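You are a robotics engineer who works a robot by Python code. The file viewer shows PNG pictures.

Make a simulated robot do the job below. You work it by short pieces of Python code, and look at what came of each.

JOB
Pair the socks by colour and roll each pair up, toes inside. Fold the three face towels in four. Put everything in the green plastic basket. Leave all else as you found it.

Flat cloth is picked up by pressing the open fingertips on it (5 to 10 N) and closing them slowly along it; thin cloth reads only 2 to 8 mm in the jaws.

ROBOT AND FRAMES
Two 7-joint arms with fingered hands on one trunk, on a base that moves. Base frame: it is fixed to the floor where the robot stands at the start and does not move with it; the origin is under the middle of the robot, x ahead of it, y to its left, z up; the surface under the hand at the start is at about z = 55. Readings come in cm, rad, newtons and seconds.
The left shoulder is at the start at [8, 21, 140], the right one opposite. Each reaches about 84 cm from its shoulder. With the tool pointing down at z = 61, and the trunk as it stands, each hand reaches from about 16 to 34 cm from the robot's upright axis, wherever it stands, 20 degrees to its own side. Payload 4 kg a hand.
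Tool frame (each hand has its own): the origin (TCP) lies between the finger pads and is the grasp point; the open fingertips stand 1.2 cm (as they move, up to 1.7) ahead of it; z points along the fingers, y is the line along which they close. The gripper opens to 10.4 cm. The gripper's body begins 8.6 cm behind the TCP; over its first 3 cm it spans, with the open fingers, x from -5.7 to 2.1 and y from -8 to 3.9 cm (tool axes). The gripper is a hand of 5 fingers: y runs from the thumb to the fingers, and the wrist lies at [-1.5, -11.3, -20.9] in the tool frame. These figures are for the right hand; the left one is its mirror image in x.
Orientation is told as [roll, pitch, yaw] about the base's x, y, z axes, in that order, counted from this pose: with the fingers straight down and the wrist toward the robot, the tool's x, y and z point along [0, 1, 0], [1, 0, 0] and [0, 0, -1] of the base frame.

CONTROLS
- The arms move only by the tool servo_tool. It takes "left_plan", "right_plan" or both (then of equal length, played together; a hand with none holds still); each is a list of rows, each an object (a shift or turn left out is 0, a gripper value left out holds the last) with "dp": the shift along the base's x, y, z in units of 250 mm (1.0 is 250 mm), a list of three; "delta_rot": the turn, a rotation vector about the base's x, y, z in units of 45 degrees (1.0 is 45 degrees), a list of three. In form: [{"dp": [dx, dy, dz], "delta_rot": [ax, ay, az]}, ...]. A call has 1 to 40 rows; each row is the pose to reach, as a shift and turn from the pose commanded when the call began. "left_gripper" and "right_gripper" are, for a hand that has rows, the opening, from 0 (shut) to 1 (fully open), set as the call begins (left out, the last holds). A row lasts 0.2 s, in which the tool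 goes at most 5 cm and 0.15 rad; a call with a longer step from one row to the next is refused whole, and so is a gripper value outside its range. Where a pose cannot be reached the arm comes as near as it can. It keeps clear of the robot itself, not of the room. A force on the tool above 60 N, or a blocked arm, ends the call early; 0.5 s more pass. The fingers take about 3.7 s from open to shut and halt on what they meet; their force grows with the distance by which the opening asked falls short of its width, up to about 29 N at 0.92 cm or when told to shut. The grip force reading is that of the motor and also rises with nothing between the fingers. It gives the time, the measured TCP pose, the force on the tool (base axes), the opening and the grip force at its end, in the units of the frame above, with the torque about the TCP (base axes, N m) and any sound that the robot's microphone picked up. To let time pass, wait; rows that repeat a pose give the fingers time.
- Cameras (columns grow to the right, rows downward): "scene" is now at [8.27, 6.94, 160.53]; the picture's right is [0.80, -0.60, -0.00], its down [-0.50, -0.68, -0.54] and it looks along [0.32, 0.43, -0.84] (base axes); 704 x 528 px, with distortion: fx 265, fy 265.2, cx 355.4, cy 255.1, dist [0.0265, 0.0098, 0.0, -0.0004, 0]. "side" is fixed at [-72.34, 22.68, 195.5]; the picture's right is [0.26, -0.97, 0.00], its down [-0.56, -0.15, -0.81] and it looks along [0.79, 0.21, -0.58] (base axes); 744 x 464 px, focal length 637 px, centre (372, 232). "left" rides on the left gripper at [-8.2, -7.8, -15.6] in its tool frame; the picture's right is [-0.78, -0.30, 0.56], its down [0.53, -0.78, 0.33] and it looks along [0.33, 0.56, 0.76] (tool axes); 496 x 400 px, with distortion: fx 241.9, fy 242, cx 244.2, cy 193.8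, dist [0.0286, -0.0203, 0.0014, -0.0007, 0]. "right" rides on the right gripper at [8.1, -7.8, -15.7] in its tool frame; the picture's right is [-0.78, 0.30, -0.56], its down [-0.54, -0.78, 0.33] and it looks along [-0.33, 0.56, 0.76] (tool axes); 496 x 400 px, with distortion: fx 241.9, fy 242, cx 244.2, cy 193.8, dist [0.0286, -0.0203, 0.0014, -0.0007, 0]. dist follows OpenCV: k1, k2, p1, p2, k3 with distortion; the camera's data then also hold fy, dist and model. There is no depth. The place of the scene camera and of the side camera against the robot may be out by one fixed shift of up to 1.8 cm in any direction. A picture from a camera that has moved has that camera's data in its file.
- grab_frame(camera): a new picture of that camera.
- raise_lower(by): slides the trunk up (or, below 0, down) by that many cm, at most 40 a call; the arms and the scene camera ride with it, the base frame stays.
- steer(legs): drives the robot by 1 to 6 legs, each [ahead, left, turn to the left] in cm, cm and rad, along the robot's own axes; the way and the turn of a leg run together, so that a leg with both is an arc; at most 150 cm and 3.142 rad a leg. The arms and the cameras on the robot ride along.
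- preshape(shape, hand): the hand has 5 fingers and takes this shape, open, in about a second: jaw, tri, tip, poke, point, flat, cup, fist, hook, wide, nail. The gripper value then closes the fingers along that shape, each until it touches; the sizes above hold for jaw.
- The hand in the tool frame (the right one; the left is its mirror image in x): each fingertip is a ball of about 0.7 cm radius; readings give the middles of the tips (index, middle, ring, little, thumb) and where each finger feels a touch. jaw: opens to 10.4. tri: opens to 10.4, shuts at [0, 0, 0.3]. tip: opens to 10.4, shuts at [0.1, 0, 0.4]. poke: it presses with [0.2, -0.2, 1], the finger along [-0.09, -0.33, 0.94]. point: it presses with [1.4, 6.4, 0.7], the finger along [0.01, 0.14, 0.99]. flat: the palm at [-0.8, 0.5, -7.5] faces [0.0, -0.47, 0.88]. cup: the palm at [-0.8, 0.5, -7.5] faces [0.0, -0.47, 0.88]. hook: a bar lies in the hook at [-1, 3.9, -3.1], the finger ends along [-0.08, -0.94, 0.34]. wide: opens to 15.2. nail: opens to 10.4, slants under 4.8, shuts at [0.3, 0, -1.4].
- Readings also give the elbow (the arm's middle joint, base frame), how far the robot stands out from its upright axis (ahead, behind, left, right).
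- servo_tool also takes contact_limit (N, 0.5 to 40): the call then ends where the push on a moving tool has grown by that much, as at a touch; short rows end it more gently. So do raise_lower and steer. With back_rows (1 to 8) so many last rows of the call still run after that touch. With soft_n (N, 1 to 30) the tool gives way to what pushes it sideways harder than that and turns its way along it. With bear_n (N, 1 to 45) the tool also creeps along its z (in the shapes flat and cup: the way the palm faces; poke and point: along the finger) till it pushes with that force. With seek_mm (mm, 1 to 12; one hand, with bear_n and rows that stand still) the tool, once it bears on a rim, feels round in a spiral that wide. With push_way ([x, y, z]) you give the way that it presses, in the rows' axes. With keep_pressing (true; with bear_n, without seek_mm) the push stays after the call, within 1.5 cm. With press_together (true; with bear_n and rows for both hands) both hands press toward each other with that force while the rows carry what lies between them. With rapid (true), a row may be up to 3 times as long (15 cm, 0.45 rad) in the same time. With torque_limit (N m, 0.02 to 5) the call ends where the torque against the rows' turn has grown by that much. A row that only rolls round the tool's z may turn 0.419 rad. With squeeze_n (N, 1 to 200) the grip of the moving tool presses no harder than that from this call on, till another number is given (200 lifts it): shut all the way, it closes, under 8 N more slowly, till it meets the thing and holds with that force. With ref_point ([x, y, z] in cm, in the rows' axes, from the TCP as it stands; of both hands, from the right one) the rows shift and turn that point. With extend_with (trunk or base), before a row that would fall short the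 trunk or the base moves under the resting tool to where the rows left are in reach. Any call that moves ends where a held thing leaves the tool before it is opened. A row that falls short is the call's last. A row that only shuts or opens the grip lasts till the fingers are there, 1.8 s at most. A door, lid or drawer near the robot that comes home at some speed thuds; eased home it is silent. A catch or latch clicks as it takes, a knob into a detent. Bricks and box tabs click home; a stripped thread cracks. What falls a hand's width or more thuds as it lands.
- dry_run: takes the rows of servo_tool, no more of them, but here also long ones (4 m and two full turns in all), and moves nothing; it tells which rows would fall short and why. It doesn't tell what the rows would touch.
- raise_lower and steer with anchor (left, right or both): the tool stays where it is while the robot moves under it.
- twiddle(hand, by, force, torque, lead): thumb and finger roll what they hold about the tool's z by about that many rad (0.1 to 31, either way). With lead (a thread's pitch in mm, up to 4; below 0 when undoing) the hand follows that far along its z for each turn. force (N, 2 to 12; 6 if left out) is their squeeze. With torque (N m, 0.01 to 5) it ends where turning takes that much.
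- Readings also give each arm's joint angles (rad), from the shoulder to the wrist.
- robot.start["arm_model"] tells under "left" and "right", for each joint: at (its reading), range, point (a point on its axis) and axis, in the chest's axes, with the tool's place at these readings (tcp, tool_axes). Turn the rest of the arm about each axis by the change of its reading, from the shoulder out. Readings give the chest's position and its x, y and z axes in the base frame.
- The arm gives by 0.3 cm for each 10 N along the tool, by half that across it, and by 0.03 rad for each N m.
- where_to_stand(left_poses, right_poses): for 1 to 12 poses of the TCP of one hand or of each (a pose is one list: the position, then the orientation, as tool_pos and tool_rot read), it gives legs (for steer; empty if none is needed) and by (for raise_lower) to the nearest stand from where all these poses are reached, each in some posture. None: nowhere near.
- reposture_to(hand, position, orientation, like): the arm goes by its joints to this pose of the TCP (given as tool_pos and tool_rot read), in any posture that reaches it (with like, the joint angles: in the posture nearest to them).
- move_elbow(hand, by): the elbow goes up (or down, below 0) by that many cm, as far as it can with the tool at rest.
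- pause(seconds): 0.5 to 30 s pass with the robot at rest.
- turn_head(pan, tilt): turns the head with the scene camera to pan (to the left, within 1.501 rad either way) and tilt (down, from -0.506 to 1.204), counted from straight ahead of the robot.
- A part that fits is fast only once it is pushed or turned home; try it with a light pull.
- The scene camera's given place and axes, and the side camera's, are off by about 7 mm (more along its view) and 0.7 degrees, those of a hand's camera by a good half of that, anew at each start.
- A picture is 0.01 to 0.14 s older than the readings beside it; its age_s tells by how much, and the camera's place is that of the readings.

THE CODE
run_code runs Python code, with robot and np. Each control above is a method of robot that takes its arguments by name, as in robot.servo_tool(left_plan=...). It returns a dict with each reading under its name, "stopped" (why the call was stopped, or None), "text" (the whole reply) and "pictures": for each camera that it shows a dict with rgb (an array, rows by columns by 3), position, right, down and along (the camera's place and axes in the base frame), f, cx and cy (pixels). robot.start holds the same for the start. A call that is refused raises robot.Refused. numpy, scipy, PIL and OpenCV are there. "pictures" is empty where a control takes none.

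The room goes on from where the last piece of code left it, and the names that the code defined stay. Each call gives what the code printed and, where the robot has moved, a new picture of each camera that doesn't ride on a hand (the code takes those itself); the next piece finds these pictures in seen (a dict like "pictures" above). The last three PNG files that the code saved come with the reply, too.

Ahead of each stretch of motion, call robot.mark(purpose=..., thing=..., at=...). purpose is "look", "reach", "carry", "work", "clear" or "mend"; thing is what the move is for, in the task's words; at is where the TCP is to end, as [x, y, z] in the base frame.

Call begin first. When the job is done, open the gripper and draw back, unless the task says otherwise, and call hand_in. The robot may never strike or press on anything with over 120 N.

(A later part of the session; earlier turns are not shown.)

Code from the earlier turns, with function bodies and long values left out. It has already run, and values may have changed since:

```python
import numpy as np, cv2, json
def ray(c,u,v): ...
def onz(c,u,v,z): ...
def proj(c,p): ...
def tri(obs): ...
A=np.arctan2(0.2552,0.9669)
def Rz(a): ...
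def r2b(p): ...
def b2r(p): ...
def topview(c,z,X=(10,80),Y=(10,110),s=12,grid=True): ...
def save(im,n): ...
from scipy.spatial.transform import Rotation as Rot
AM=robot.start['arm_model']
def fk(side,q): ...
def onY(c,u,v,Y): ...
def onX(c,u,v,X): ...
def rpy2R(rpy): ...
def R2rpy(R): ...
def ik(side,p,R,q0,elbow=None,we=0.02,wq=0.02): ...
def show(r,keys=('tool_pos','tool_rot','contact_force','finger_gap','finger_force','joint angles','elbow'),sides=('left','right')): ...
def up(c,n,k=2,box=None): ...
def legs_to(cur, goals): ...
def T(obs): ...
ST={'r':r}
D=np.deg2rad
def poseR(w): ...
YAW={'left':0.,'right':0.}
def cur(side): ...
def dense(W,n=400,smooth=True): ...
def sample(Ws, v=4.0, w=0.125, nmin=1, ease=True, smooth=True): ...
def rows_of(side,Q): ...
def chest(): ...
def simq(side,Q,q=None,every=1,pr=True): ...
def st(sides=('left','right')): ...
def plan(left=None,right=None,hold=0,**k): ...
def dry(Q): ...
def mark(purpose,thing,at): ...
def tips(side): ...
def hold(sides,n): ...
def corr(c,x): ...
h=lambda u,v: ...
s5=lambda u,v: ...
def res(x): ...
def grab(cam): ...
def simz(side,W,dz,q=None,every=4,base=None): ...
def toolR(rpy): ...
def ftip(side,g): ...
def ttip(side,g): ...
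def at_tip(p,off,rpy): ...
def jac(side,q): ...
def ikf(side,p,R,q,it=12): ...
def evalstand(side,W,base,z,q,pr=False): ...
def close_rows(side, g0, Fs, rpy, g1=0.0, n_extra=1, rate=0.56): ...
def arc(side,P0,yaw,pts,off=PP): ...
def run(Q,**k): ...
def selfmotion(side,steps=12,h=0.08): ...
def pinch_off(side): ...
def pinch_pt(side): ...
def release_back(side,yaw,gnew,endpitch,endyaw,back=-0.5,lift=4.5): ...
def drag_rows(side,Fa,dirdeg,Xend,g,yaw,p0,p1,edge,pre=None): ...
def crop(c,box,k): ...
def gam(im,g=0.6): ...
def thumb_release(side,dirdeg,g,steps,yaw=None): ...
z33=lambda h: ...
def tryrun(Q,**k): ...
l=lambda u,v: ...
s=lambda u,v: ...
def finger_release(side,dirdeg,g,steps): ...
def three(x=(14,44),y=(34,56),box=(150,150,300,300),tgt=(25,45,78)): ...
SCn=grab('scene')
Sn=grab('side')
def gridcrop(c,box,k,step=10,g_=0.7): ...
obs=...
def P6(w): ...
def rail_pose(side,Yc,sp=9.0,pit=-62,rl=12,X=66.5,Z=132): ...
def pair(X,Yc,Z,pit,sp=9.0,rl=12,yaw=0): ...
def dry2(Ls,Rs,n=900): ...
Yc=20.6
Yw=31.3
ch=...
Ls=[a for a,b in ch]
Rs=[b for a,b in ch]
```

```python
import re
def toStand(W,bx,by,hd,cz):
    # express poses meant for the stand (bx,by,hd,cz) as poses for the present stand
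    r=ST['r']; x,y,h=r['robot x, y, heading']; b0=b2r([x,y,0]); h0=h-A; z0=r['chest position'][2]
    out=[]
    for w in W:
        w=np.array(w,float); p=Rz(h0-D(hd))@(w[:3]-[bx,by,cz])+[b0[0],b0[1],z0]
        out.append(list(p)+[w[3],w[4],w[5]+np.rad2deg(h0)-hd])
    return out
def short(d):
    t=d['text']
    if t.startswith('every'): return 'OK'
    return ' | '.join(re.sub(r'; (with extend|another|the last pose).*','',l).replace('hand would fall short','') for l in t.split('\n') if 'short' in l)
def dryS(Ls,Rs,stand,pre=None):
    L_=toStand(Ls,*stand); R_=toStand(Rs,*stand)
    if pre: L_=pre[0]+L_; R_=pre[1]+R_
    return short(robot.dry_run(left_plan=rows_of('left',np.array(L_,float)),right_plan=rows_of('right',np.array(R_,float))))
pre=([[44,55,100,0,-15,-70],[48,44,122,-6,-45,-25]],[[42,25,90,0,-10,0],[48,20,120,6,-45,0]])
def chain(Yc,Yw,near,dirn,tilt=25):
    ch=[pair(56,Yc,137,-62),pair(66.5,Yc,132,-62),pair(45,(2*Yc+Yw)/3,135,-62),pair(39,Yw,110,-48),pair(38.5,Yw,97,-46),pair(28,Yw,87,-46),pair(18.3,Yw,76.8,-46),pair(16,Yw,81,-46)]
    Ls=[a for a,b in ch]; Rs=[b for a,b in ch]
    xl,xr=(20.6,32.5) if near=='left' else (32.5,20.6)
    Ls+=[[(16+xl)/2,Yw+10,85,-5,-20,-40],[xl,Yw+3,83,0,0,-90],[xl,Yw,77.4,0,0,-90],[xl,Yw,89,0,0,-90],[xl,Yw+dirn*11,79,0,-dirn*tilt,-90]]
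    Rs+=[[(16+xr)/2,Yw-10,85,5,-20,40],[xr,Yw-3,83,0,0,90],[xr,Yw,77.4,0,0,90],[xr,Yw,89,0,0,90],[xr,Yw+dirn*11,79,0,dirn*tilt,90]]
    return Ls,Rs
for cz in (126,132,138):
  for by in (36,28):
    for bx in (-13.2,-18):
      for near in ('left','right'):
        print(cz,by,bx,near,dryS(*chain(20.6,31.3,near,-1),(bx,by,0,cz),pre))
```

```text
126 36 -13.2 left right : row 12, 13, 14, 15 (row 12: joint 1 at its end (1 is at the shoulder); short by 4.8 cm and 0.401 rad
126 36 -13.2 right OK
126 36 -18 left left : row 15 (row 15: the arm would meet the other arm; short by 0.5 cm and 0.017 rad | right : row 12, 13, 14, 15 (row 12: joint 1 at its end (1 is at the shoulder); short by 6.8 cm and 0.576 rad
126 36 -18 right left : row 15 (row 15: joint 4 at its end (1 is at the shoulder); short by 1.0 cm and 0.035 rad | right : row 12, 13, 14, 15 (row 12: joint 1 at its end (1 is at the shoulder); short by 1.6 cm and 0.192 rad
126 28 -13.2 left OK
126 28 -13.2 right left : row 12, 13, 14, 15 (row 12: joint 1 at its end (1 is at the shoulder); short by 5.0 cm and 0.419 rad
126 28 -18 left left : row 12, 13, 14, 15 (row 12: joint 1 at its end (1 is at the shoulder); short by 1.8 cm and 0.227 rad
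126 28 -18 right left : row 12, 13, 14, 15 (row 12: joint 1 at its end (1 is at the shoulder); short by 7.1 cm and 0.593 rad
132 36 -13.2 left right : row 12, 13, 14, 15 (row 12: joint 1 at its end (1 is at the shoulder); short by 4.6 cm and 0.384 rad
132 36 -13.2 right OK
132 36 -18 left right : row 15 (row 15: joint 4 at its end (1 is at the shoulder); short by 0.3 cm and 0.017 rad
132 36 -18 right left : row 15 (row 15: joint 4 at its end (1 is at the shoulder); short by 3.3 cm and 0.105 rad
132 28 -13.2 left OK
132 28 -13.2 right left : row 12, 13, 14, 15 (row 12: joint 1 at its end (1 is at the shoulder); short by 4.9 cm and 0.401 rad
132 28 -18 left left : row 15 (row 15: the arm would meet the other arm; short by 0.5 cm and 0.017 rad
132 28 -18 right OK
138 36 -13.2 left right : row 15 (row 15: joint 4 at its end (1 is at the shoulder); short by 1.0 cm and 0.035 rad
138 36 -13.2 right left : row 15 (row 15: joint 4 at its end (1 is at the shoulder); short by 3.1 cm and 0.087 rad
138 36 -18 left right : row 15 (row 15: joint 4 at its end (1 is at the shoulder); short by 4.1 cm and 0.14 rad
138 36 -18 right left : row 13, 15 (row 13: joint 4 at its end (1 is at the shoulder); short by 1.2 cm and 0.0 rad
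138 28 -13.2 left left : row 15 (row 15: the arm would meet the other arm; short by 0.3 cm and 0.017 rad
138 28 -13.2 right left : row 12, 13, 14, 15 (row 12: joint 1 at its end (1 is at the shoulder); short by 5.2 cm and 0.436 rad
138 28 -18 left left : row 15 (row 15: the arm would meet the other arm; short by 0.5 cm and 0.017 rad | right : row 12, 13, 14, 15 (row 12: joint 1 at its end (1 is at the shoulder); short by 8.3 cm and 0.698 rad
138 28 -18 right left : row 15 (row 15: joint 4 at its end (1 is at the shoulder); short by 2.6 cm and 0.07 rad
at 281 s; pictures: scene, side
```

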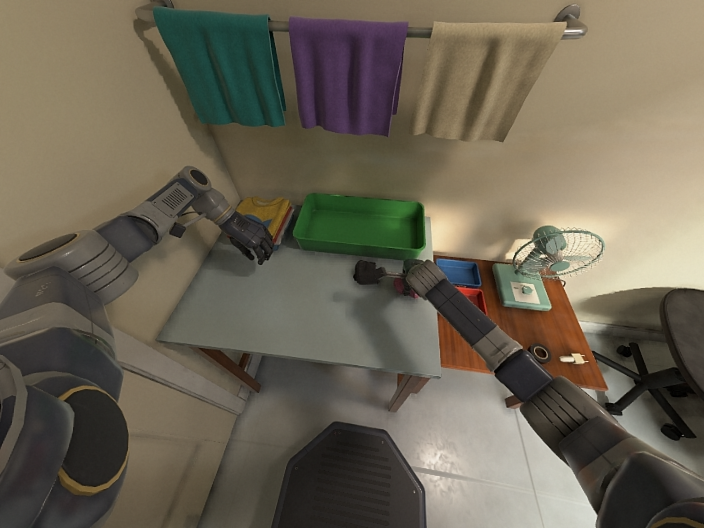

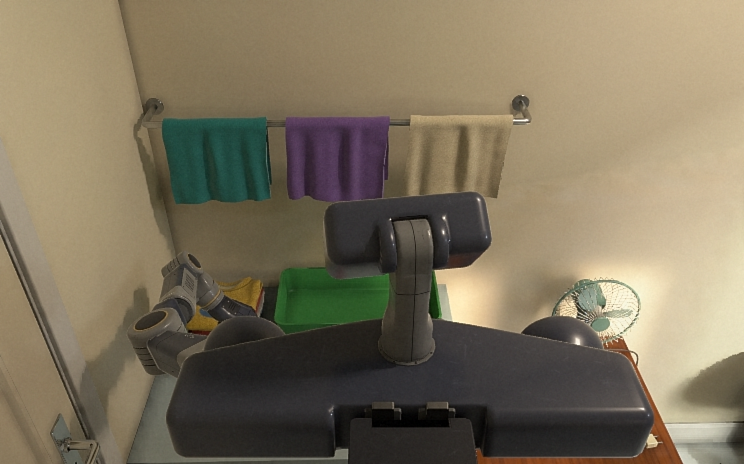

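```python
c=cur('right')
mark('clear','pink socks',[43.5,27.6,83])
Q={'right':np.array([c+[0,0,dz,0,0,0] for dz in (0,0,0,0,0,0.1,0.3,0.7,1.4,2.6,4.2)])}
r=run(Q,rg=7.5,quiet=True)
Yc=20.6
pl,pr_=pair(57.0,Yc,137.2,-62)
mark('reach','beige towel',pr_)
Q=plan(left=[[41,64,97,0,-8,-85],[46,45,122,-6,-40,-35],pl],right=[[43,26,92,0,-8,0],[46,18,120,6,-40,0],pr_],v=4.6,w=0.14)
print(len(Q['left']))
r=tryrun(Q,lg=5.6,rg=5.6)
Rn=grab('right'); Ln=grab('left'); SCn=grab('scene'); Sn=grab('side')
save(np.hstack([gam(crop(Ln,(0,0,496,400),1.7),0.7),gam(crop(Rn,(0,0,496,400),1.7),0.7)]),'a.png')
save(gam(topview(SCn,77.3,X=(30,58),Y=(17,50),s=20),0.7),'b.png')
```

```text
17
t 289.3 stopped: None chest z 125.89
  left [57.0, 29.5, 137.2, -12.2, -62.1, 0.2] F [-1.3, 1.4, 0.3] gap 5.53 gf 0.1 q [0.08, 1.54, -1.12, 1.29, -0.09, -0.98, 1.28] elb [24.0, 61.0, 124.0]
  right [57.0, 11.5, 137.1, 12.4, -62.2, -0.3] F [-0.2, -0.8, -1.3] gap 5.58 gf 0.0 q [0.73, 1.26, -0.73, 1.51, 0.61, -0.63, 0.43] elb [15.0, -5.0, 115.0]
at 289 s; pictures: scene, side, a.png, b.png
```

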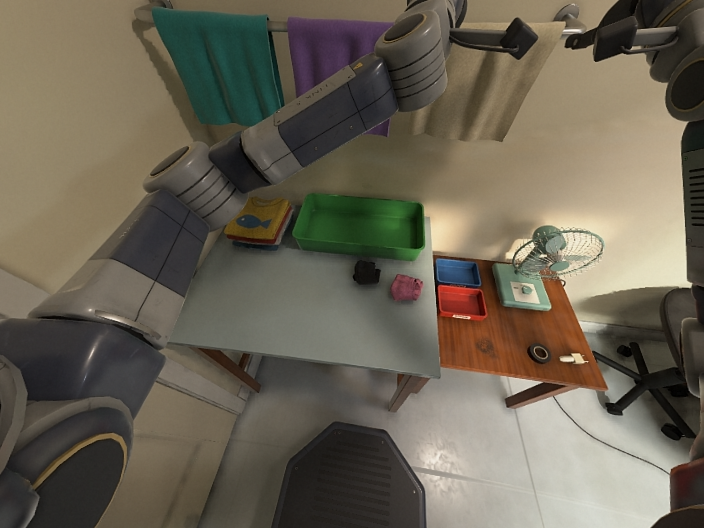

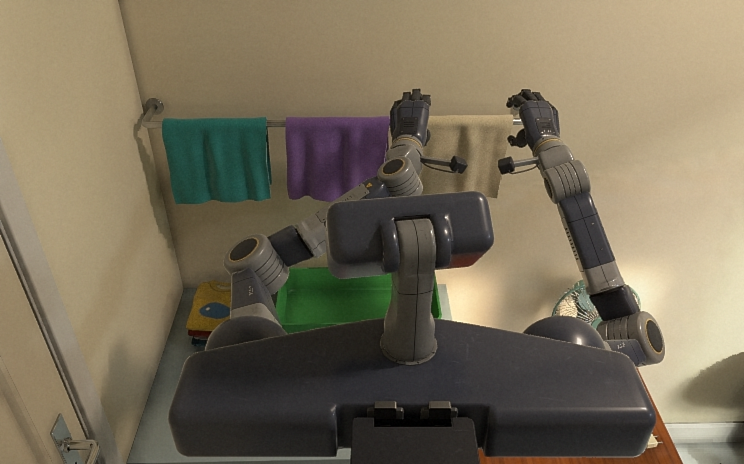

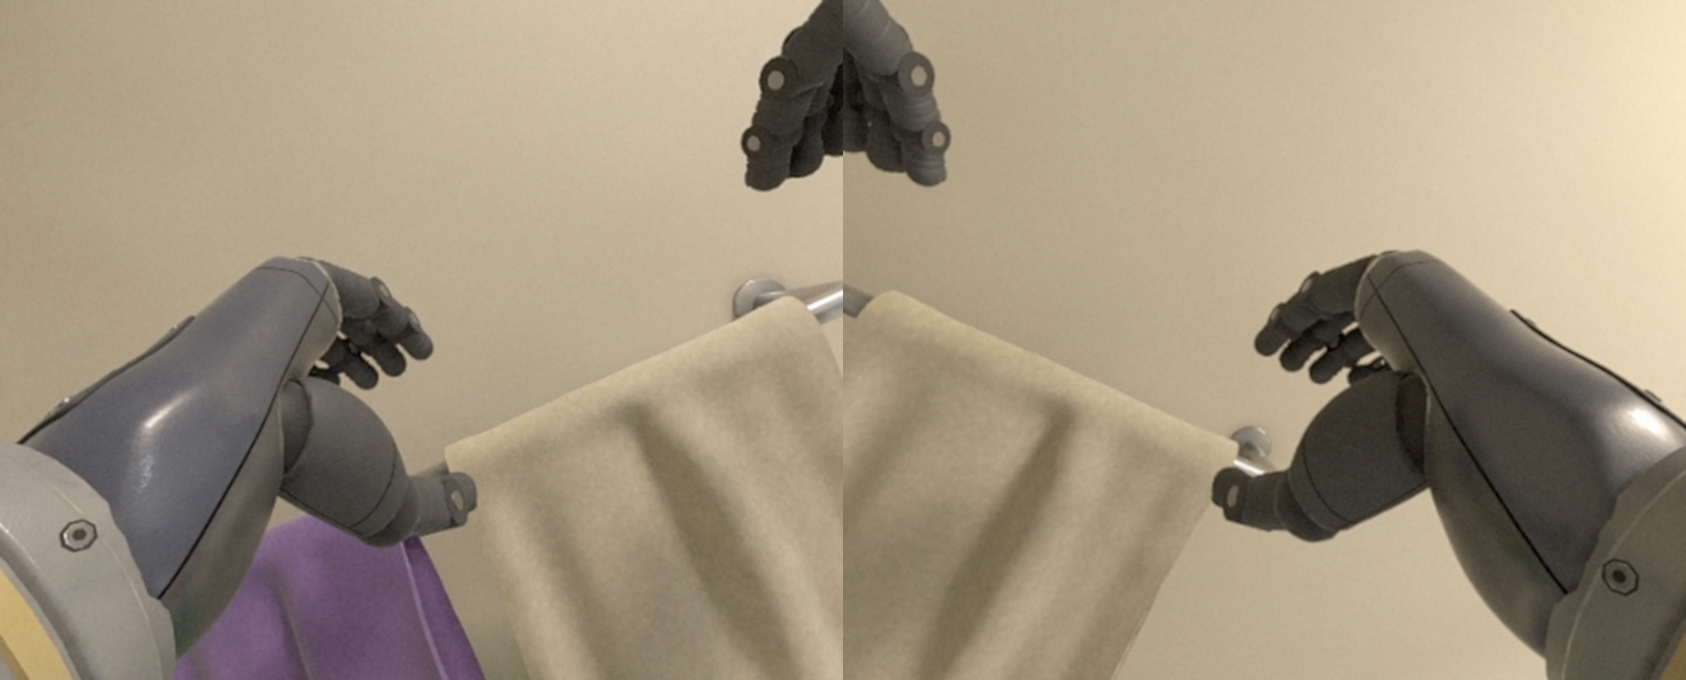

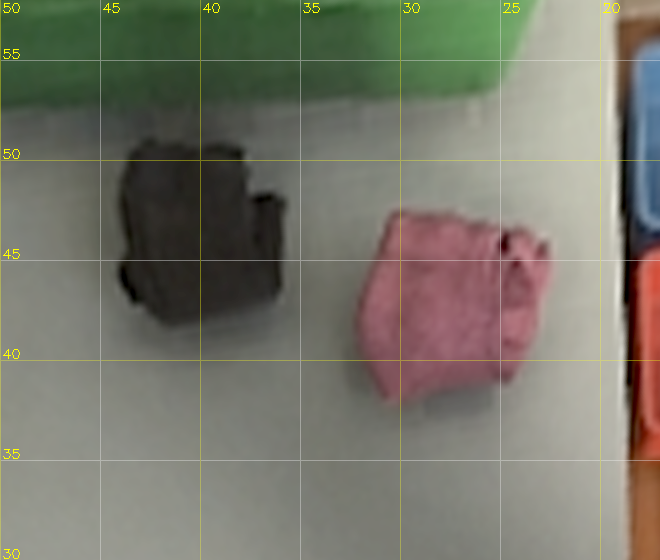

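```python
a=gridcrop(Ln,(230,245,300,315),6,g_=0.9); b=gridcrop(Ln,(426,150,496,220),6,g_=0.9); c_=gridcrop(Rn,(0,150,70,220),6,g_=0.9); d=gridcrop(Rn,(200,235,270,305),6,g_=0.9)
save(np.vstack([np.hstack([a,b]),np.hstack([c_,d])]),'a.png')
print(b2r(Ln['position']),b2r(Rn['position']))
def frontview(c,X,Y=(0,40),Z=(105,145),s=18):
    ys=np.arange(Y[1],Y[0],-1/s); zs=np.arange(Z[1],Z[0],-1/s)
    ZZ,YY=np.meshgrid(zs,ys,indexing='ij')
    pts=r2b(np.stack([np.full_like(YY,X),YY,ZZ],-1).reshape(-1,3))
    p=pts-np.array(c['position']); q=p@np.array([c['right'],c['down'],c['along']]).T
    x=q[:,0]/q[:,2]; y=q[:,1]/q[:,2]; d=c.get('dist',None); bad=(q[:,2]<=0)|(x*x+y*y>4)
    if d is not None:
        r2=x*x+y*y; k=1+d[0]*r2+d[1]*r2*r2+d[4]*r2**3
        x,y=x*k+2*d[2]*x*y+d[3]*(r2+2*x*x), y*k+d[2]*(r2+2*y*y)+2*d[3]*x*y
    u=x*c['f']+c['cx']; v=y*c.get('fy',c['f'])+c['cy']; u[bad]=-10
    im=np.ascontiguousarray(cv2.remap(c['rgb'],u.reshape(YY.shape).astype(np.float32),v.reshape(YY.shape).astype(np.float32),cv2.INTER_CUBIC))
    ov=im.copy()
    for gz in range(int(np.ceil(Z[0]/2)*2),int(Z[1])+1,2):
        r_=int(round((Z[1]-gz)*s)); cv2.line(ov,(0,r_),(im.shape[1],r_),(0,0,255),1); cv2.putText(im,str(gz),(2,r_-2),0,0.4,(255,0,0),1); cv2.putText(ov,str(gz),(2,r_-2),0,0.4,(255,0,0),1)
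    for gy in range(int(np.ceil(Y[0]/2)*2),int(Y[1])+1,2):
        cc=int(round((Y[1]-gy)*s)); cv2.line(ov,(cc,0),(cc,im.shape[0]),(0,0,255),1); cv2.putText(im,str(gy),(cc+2,12),0,0.4,(255,0,0),1); cv2.putText(ov,str(gy),(cc+2,12),0,0.4,(255,0,0),1)
    return cv2.addWeighted(ov,0.2,im,0.8,0)
save(np.vstack([frontview(c_,66.5,Y=(2,40),Z=(125,138),s=30) for c_ in (Ln,Rn,SCn)]),'b.png')
```

```text
[ 38.4728582   24.98657476 138.64687059] [ 38.70454241  16.39878608 138.13158098]
at 289 s; pictures: a.png, b.png
```

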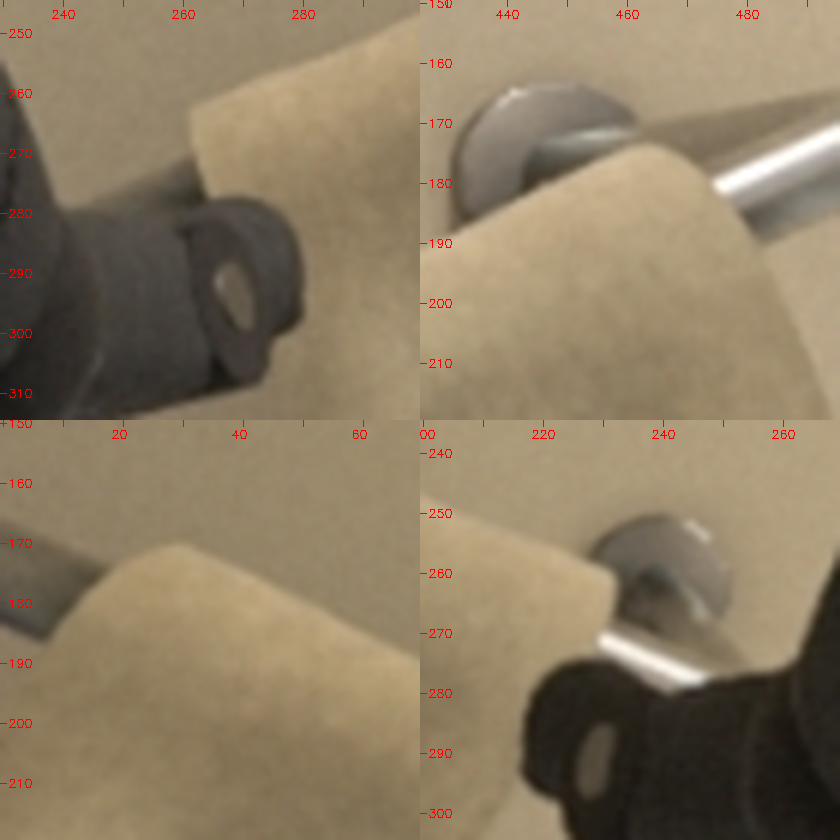

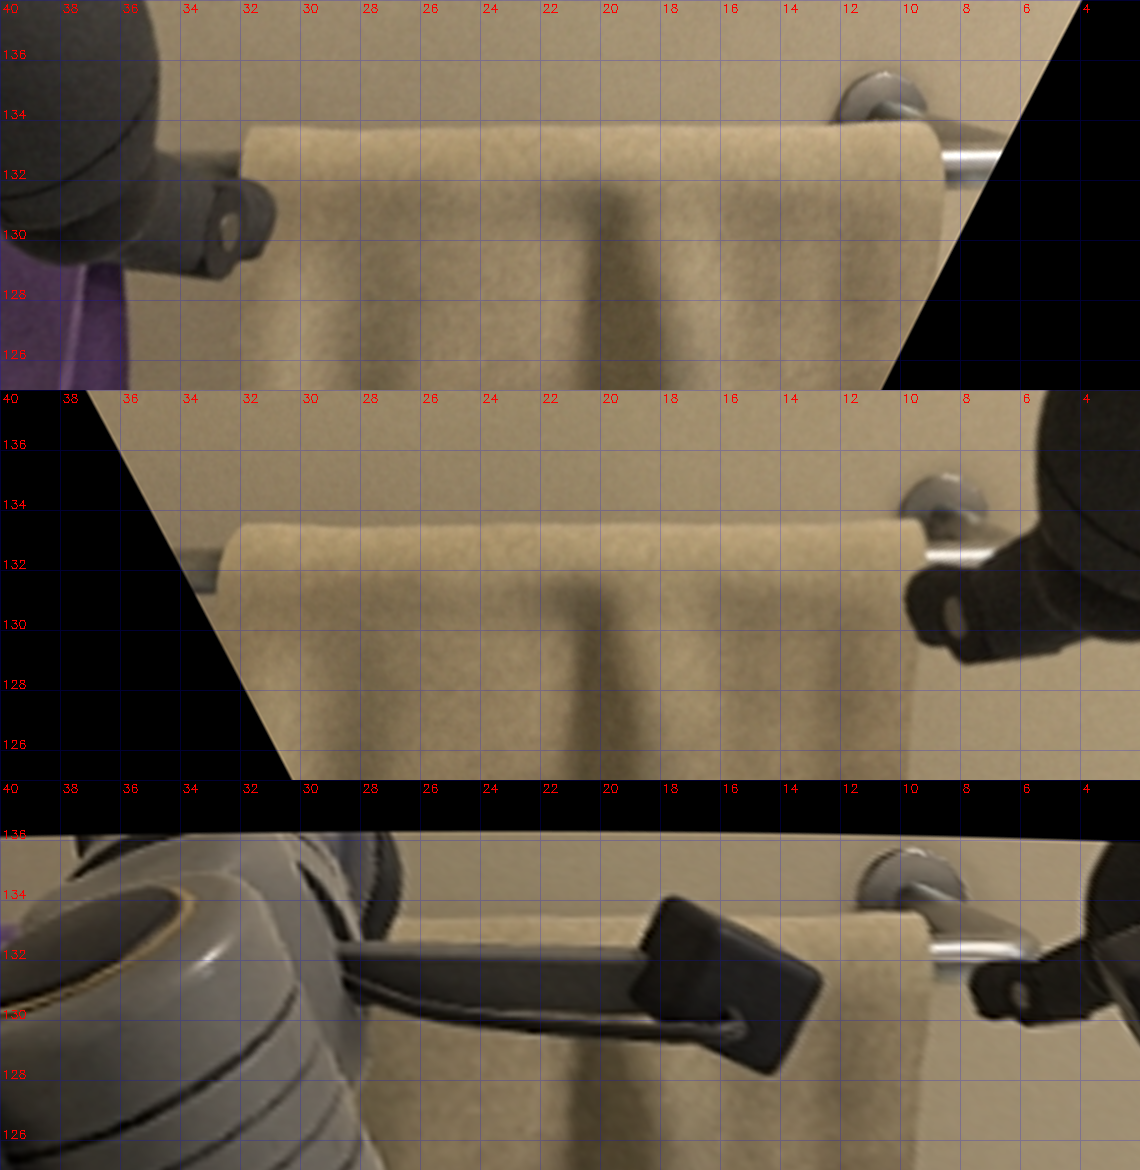

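```python
Ln0,Rn0=Ln,Rn
Yc=20.7; PIT=-62
zt=np.array([np.sin(D(-PIT)),0,-np.cos(D(-PIT))])
RC=np.array([66.2,0,132.2])
p=RC-4.0*zt
pl,pr_=pair(p[0],Yc,p[2],PIT,sp=8.7)
mark('reach','beige towel',pr_)
r=tryrun(plan(left=[pl],right=[pr_],v=3),lg=5.0,rg=5.0)
Rn=grab('right'); Ln=grab('left'); SCn=grab('scene'); Sn=grab('side')
save(np.hstack([gam(crop(Ln,(0,0,496,400),1.7),0.7),gam(crop(Rn,(0,0,496,400),1.7),0.7)]),'a.png')
save(np.vstack([frontview(c_,66.2,Y=(2,40),Z=(127,137),s=30) for c_ in (Ln0,Ln,Rn0,Rn)]),'b.png')
print(b2r(Ln['position']),b2r(Rn['position']))
```

```text
t 291.3 stopped: None chest z 125.77
  left [62.7, 29.4, 134.1, -11.8, -61.8, -0.1] F [-2.2, 2.4, 0.5] gap 5.02 gf 0.0 q [0.02, 1.52, -1.15, 1.04, -0.17, -0.79, 1.36] elb [25.0, 59.0, 123.0]
  right [62.8, 12.1, 134.2, 12.4, -62.2, -0.3] F [-0.2, -0.6, -0.2] gap 5.08 gf 0.2 q [0.63, 1.27, -0.76, 1.28, 0.61, -0.46, 0.37] elb [17.0, -3.0, 116.0]
[ 44.15673262  24.88179014 135.58694301] [ 44.46246668  16.93744002 135.30151982]
at 291 s; pictures: scene, side, a.png, b.png
```

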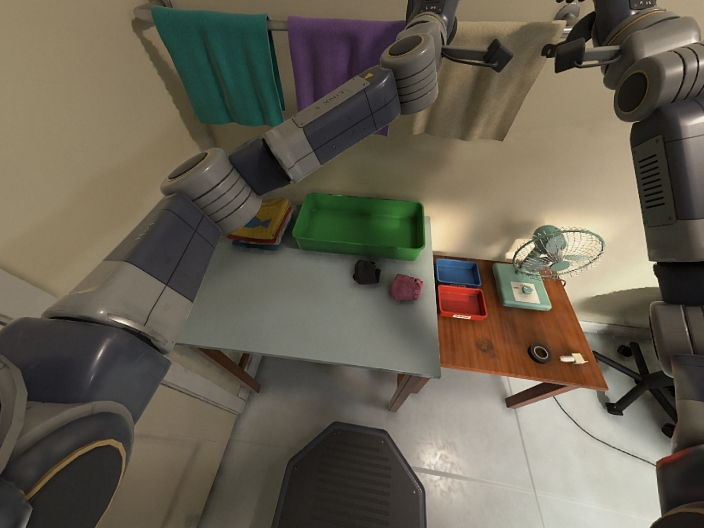

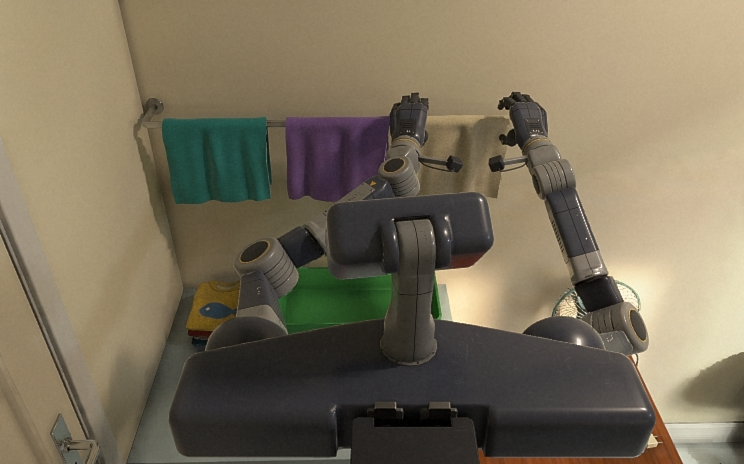

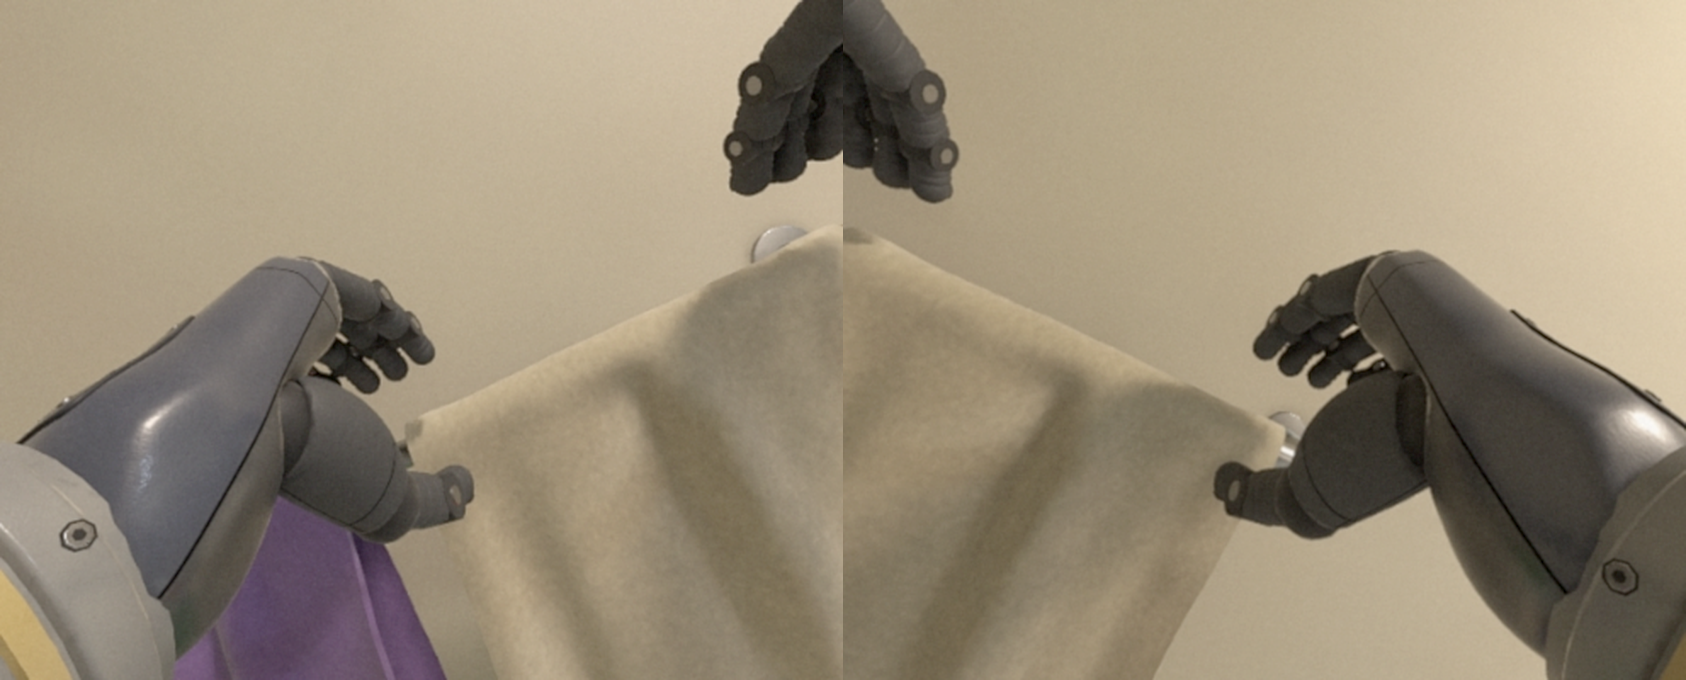

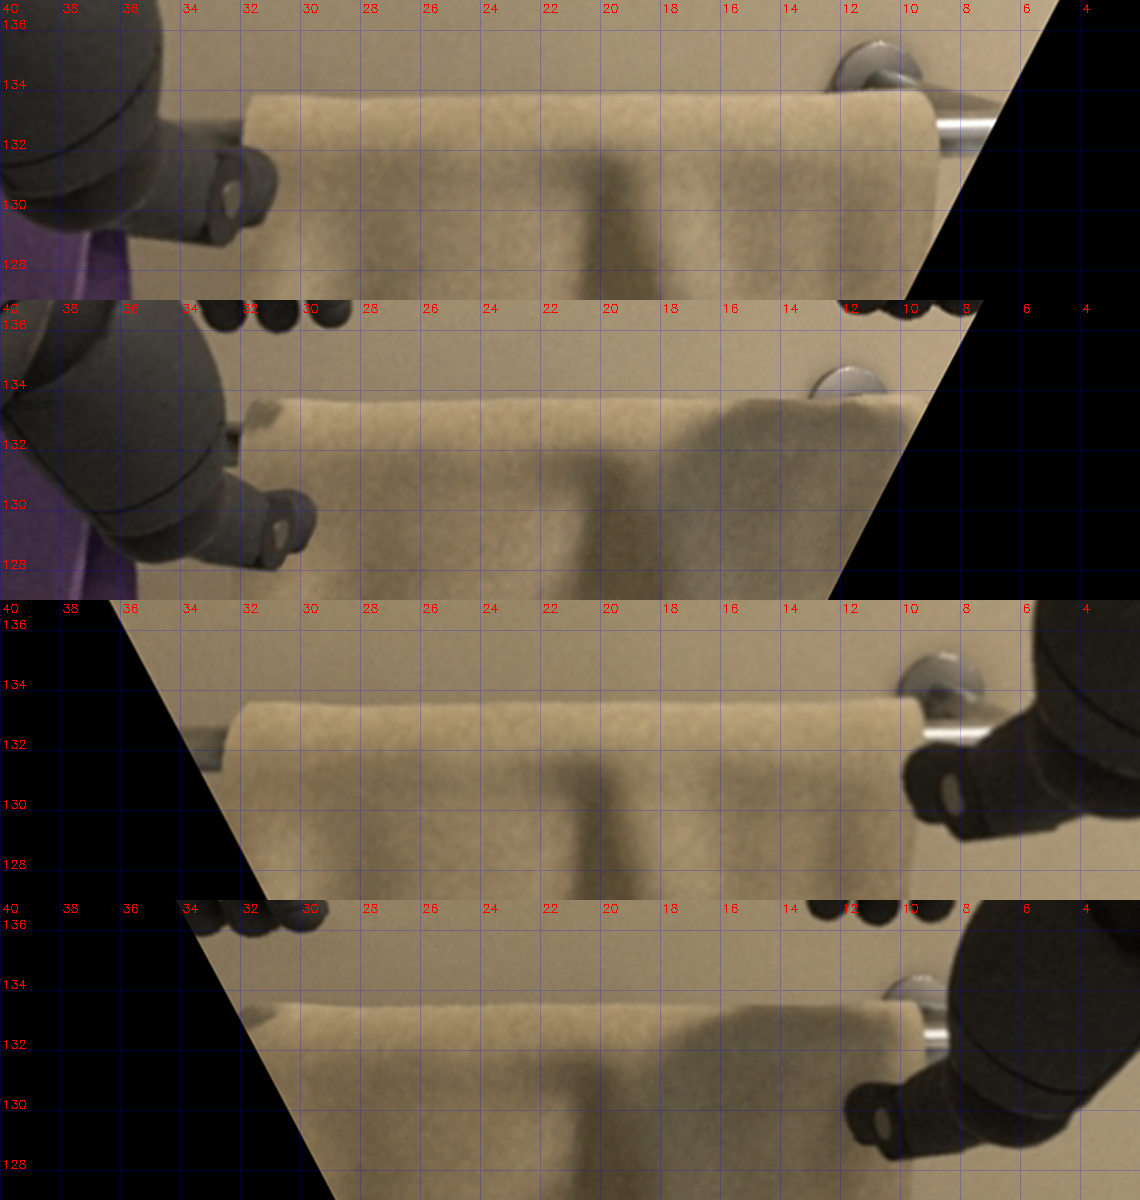

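```python
RC=np.array([66.3,0,132.15])
p=RC-0.45*zt
pl,pr_=pair(p[0],Yc,p[2],PIT,sp=8.7)
mark('reach','beige towel',pr_)
Q=plan(left=[pl],right=[pr_],v=1.5,hold=4)
r=tryrun(Q,lg=4.2,rg=4.2,quiet=True)
r=run(hold(['left','right'],4),lg=0,rg=0,squeeze_n=6)
for s_ in ('left','right'): print(s_,b2r(tips(s_)).round(2).tolist(), np.array(r[s_+'_fingertips']).tolist())
print(r['text'][:1500])
def hands(box=None,k=3.6):
    Rn=grab('right'); Ln=grab('left')
    return np.hstack([gam(crop(Ln,(170,130,390,330),k),0.8),gam(crop(Rn,(106,130,326,330),k),0.8)])
save(hands(),'a.png')
```

```text
t 296.4 stopped: None chest z 125.82
  left [65.5, 29.4, 133.0, -12.0, -62.3, -0.2] F [-4.9, 1.0, 5.5] gap 0.94 gf 6.0 q [-0.04, 1.51, -1.14, 0.87, -0.24, -0.66, 1.42] elb [25.0, 58.0, 123.0]
  right [65.5, 12.1, 132.8, 11.0, -62.2, 1.0] F [-2.6, -1.2, 4.1] gap 0.0 gf 5.7 q [0.59, 1.31, -0.82, 1.12, 0.66, -0.35, 0.33] elb [18.0, -2.0, 117.0]
left [[66.12, 28.58, 133.75], [66.64, 30.31, 133.79], [66.61, 32.02, 133.83], [65.53, 33.64, 133.83], [65.21, 29.16, 132.07]] [[-0.71, 1.01, 0.37], [1.07, 1.28, 0.44], [2.73, 1.3, 0.04], [4.12, 0.8, -1.24], [-0.15, -0.9, 0.23]]
right [[65.63, 12.68, 132.73], [66.5, 11.15, 133.38], [66.36, 9.39, 133.21], [65.35, 7.61, 133.17], [65.55, 11.93, 132.12]] [[0.59, -0.05, 0.26], [-1.02, 0.92, 0.4], [-2.73, 0.69, -0.01], [-4.28, 0.17, -1.23], [-0.19, -0.63, 0.32]]
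clock: 296.4
left_tool_pos: [55.8, 45.09, 132.96]
left_tool_rot: [-0.209, -1.087, 0.255]
left_contact_force: [-5.0, -0.3, 5.5]
left_mean force: [-2.75, 0.18, 2.94]
left_moment: [0.09, -0.07, -0.02]
left_finger_gap: 0.94
left_finger_force: 6.0
left_shape: jaw
left_fingertips: [[-0.71, 1.01, 0.37], [1.07, 1.28, 0.44], [2.73, 1.3, 0.04], [4.12, 0.8, -1.24], [-0.15, -0.9, 0.23]]
left_joint angles: [-0.037, 1.513, -1.141, 0.871, -0.243, -0.66, 1.424]
left_elbow: [9.1, 62.3, 123.3]
right_tool_pos: [60.29, 28.38, 132.84]
right_tool_rot: [0.192, -1.086, 0.276]
right_contact_force: [-2.2, -1.8, 4.1]
right_mean force: [-1.03, -1.02, 3.39]
right_moment: [0.01, -0.2, 0.31]
right_finger_gap: 0.0
right_finger_force: 5.7
right_shape: jaw
right_fingertips: [[0.59, -0.05, 0.26], [-1.02, 0.92, 0.4], [-2.73, 0.69, -0.01], [-4.28, 0.17, -1.23], [-0.19, -0.63, 0.32]]
right_joint angles: [0.59, 1.307, -0.815, 1.122, 0.663, -0.349, 0.328]
right_elbow: [17.9, 2.7, 116.7]
left joints allow a turn about the tool's z of: [1.047, -1.222]
right joints allow a turn about the tool's z of: [2.443, 0.0]
trunk travel left (down, up): [-63.4, 20.6]
robot x, y, heading: [-21.96, 31.27, 0.263]
stands out: [81.0, 27.0, 29.0, 46.0]
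chest position: [-21.86, 31.33, 125.82]
chest axes: [[0.9654, 0.2607, -0.0002], [-0.2607, 0.9654, 0.0006], [0.0003, -0.0005, 1.0]]
head pan, tilt: [0.148, 0.901]
at 297 s; pictures: scene, side, a.png
```

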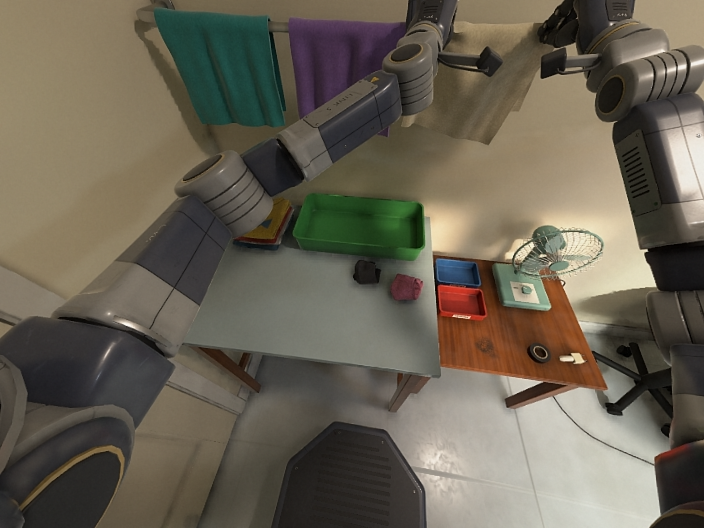

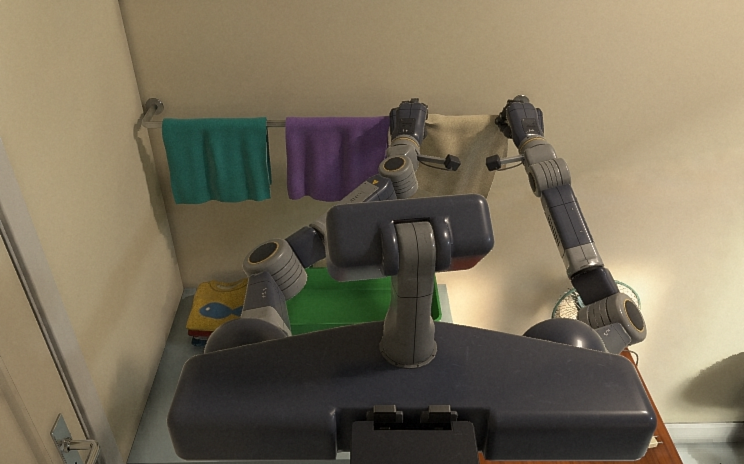

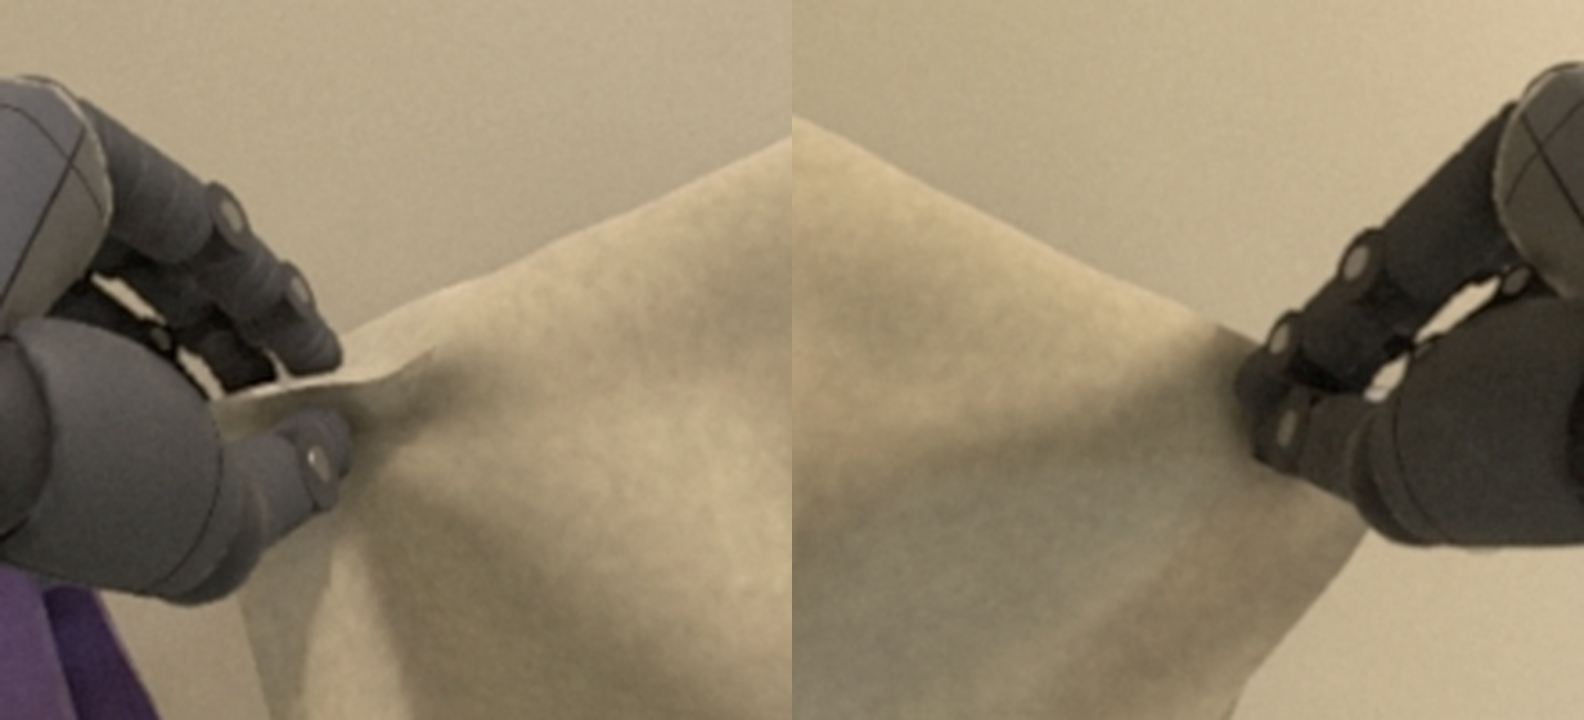

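```python
Rn=grab('right'); Ln=grab('left'); SCn=grab('scene'); Sn=grab('side')
a=gam(crop(Ln,(210,200,310,300),7),0.6); b=gam(crop(Rn,(186,200,286,300),7),0.6)
c_=gam(crop(SCn,(400,0,600,150),4),0.7); d=gam(crop(Sn,(400,90,550,200),4),0.7); d=np.pad(d,((0,600-d.shape[0]),(0,0),(0,0)))
save(np.vstack([np.hstack([a,b]),np.hstack([c_,d])]),'a.png')
save(np.vstack([frontview(c_,65.5,Y=(2,40),Z=(112,137),s=20) for c_ in (Ln,Rn)]),'b.png')
print(ST['r']['text'][1500:])
```

```text
at 297 s; pictures: a.png, b.png
```

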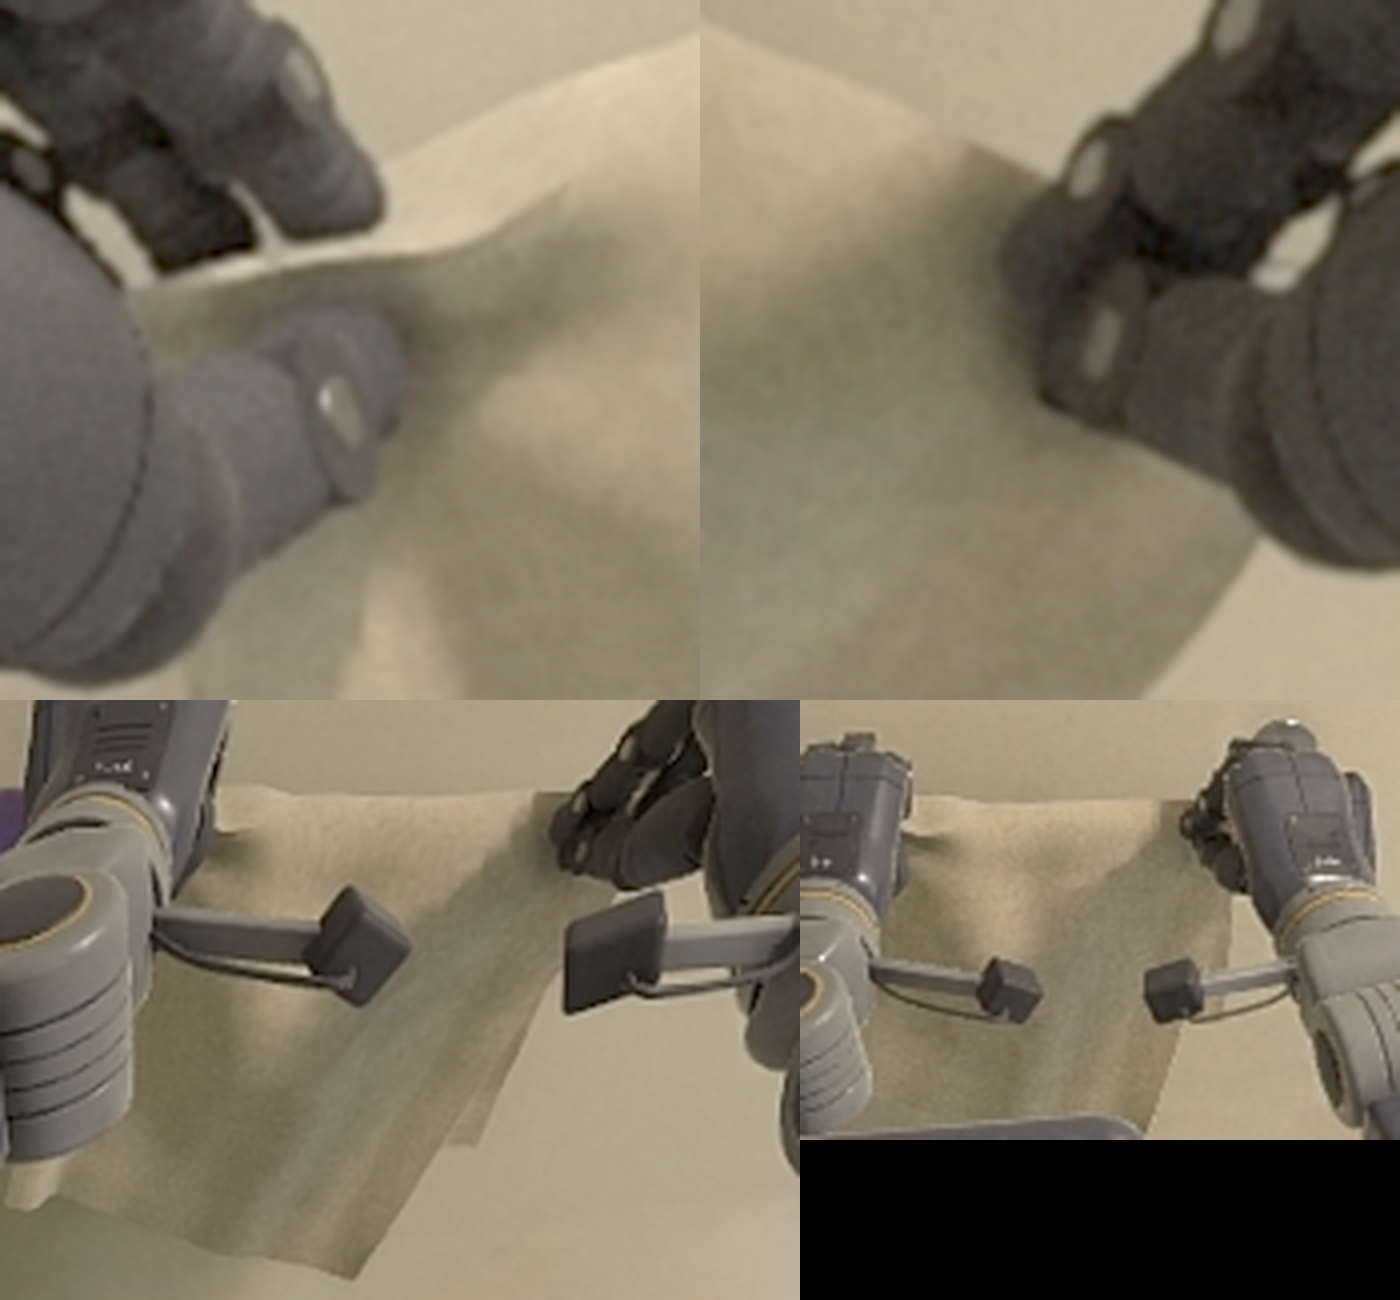

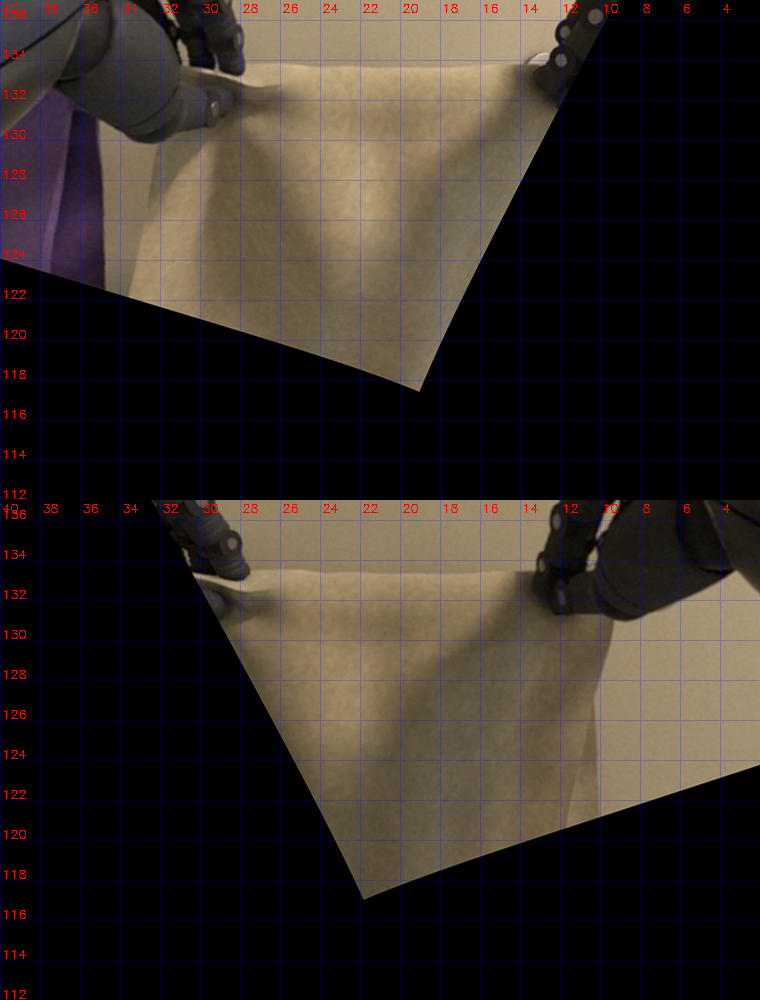

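```python
print(onX(SCn,519,111,68.3),onX(SCn,488.7,144.5,65.5))
c=cur('right')
tg=[66.45,12.3,132.12,12,-62,0]
mark('mend','beige towel',tg)
Q={'right':np.array([c+[-0.25,0,0.1,0,0,0]]*2+[c+[-0.3,0,0.1,0,0,0]]*3+[c+(np.array(tg)-c)*f for f in (0.2,0.5,0.8,1,1)])})
```

```text
Traceback (most recent call last):
  File "code114", line 6
    Q={'right':np.array([c+[-0.25,0,0.1,0,0,0]]*2+[c+[-0.3,0,0.1,0,0,0]]*3+[c+(np.array(tg)-c)*f for f in (0.2,0.5,0.8,1,1)])})
                                                                                                                              ^
SyntaxError: unmatched ')'
at 297 s; pictures: none, as the robot has not moved
```

```python
print(onX(SCn,519,111,68.3),onX(SCn,488.7,144.5,65.5))
def rows_from(w0,Q):
    p0,R0_=poseR(np.array(w0,float)); out=[]
    for w in Q:
        p,Rr=poseR(np.array(w,float))
        out.append({'dp':((p-p0)/25).tolist(),'delta_rot':(Rot.from_matrix(Rr@R0_.T).as_rotvec()/(np.pi/4)).tolist()})
    return out
def runfrom(base,Q,lg=None,rg=None,quiet=False,check=True,**k):
    a={s+'_plan':rows_from(base[s],q) for s,q in Q.items()}
    if check:
        d=robot.dry_run(**a)
        if not d['text'].startswith('every'): print('NOT RUN:',d['text'][:500]); return None
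    if lg is not None: a['left_gripper']=float(np.clip(lg/10.4,0,1))
    if rg is not None: a['right_gripper']=float(np.clip(rg/10.4,0,1))
    ST['r']=robot.servo_tool(**a,**k)
    for s,q in Q.items(): YAW[s]=q[-1][5]
    if not quiet: st(list(Q))
    return ST['r']
cmdL,cmdR=np.array(pl),np.array(pr_)
tg=np.array([66.45,12.3,132.12,12,-62,0]); back=np.array([65.0,12.1,133.0,12,-62,0])
mark('mend','beige towel',tg)
Q={'right':np.array([back]*4+[back+(tg-back)*f for f in (0.1,0.3,0.6,0.9,1,1)])}
r=runfrom({'right':cmdR},Q,rg=4.2); cmdR=tg
print(b2r(tips('right')).round(2).tolist())
im1=hands(k=3)
r=run(hold(['right'],4),rg=0,squeeze_n=6)
for s_ in ('left','right'): print(s_,b2r(tips(s_)).round(2).tolist(), np.array(r[s_+'_fingertips']).tolist())
save(np.vstack([im1,hands(k=3)]),'a.png')
```

```text
[ 68.3   8.9 118.3] [ 65.5  13.2 111.5]
t 299.9 stopped: None chest z 125.82
  right [66.4, 12.3, 132.1, 11.3, -61.8, 0.7] F [-1.1, -0.5, -1.0] gap 4.18 gf 0.1 q [0.57, 1.31, -0.82, 1.09, 0.67, -0.33, 0.32] elb [18.0, -2.0, 117.0]
[[67.95, 13.01, 134.47], [68.29, 11.4, 134.27], [68.27, 9.6, 134.31], [67.52, 7.88, 135.03], [65.35, 12.49, 129.3]]
t 302.3 stopped: None chest z 125.82
  right [66.1, 12.4, 132.6, 11.2, -62.2, 0.9] F [-5.3, -1.4, 4.3] gap 0.61 gf 6.2 q [0.57, 1.31, -0.82, 1.09, 0.67, -0.33, 0.32] elb [18.0, -2.0, 117.0]
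left [[66.11, 28.59, 133.75], [66.62, 30.31, 133.79], [66.53, 31.97, 133.72], [65.51, 33.65, 133.84], [65.2, 29.17, 132.07]] [[-0.71, 1.01, 0.37], [1.07, 1.28, 0.44], [2.68, 1.17, 0.05], [4.12, 0.8, -1.24], [-0.15, -0.9, 0.23]]
right [[66.79, 12.97, 133.37], [67.37, 11.34, 133.79], [67.33, 9.62, 133.59], [66.26, 8.04, 133.52], [65.96, 12.19, 131.41]] [[0.54, 1.06, 0.39], [-1.12, 1.69, 0.36], [-2.82, 1.48, 0.06], [-4.17, 0.91, -1.16], [-0.24, -1.06, 0.41]]
at 302 s; pictures: scene, side, a.png
```

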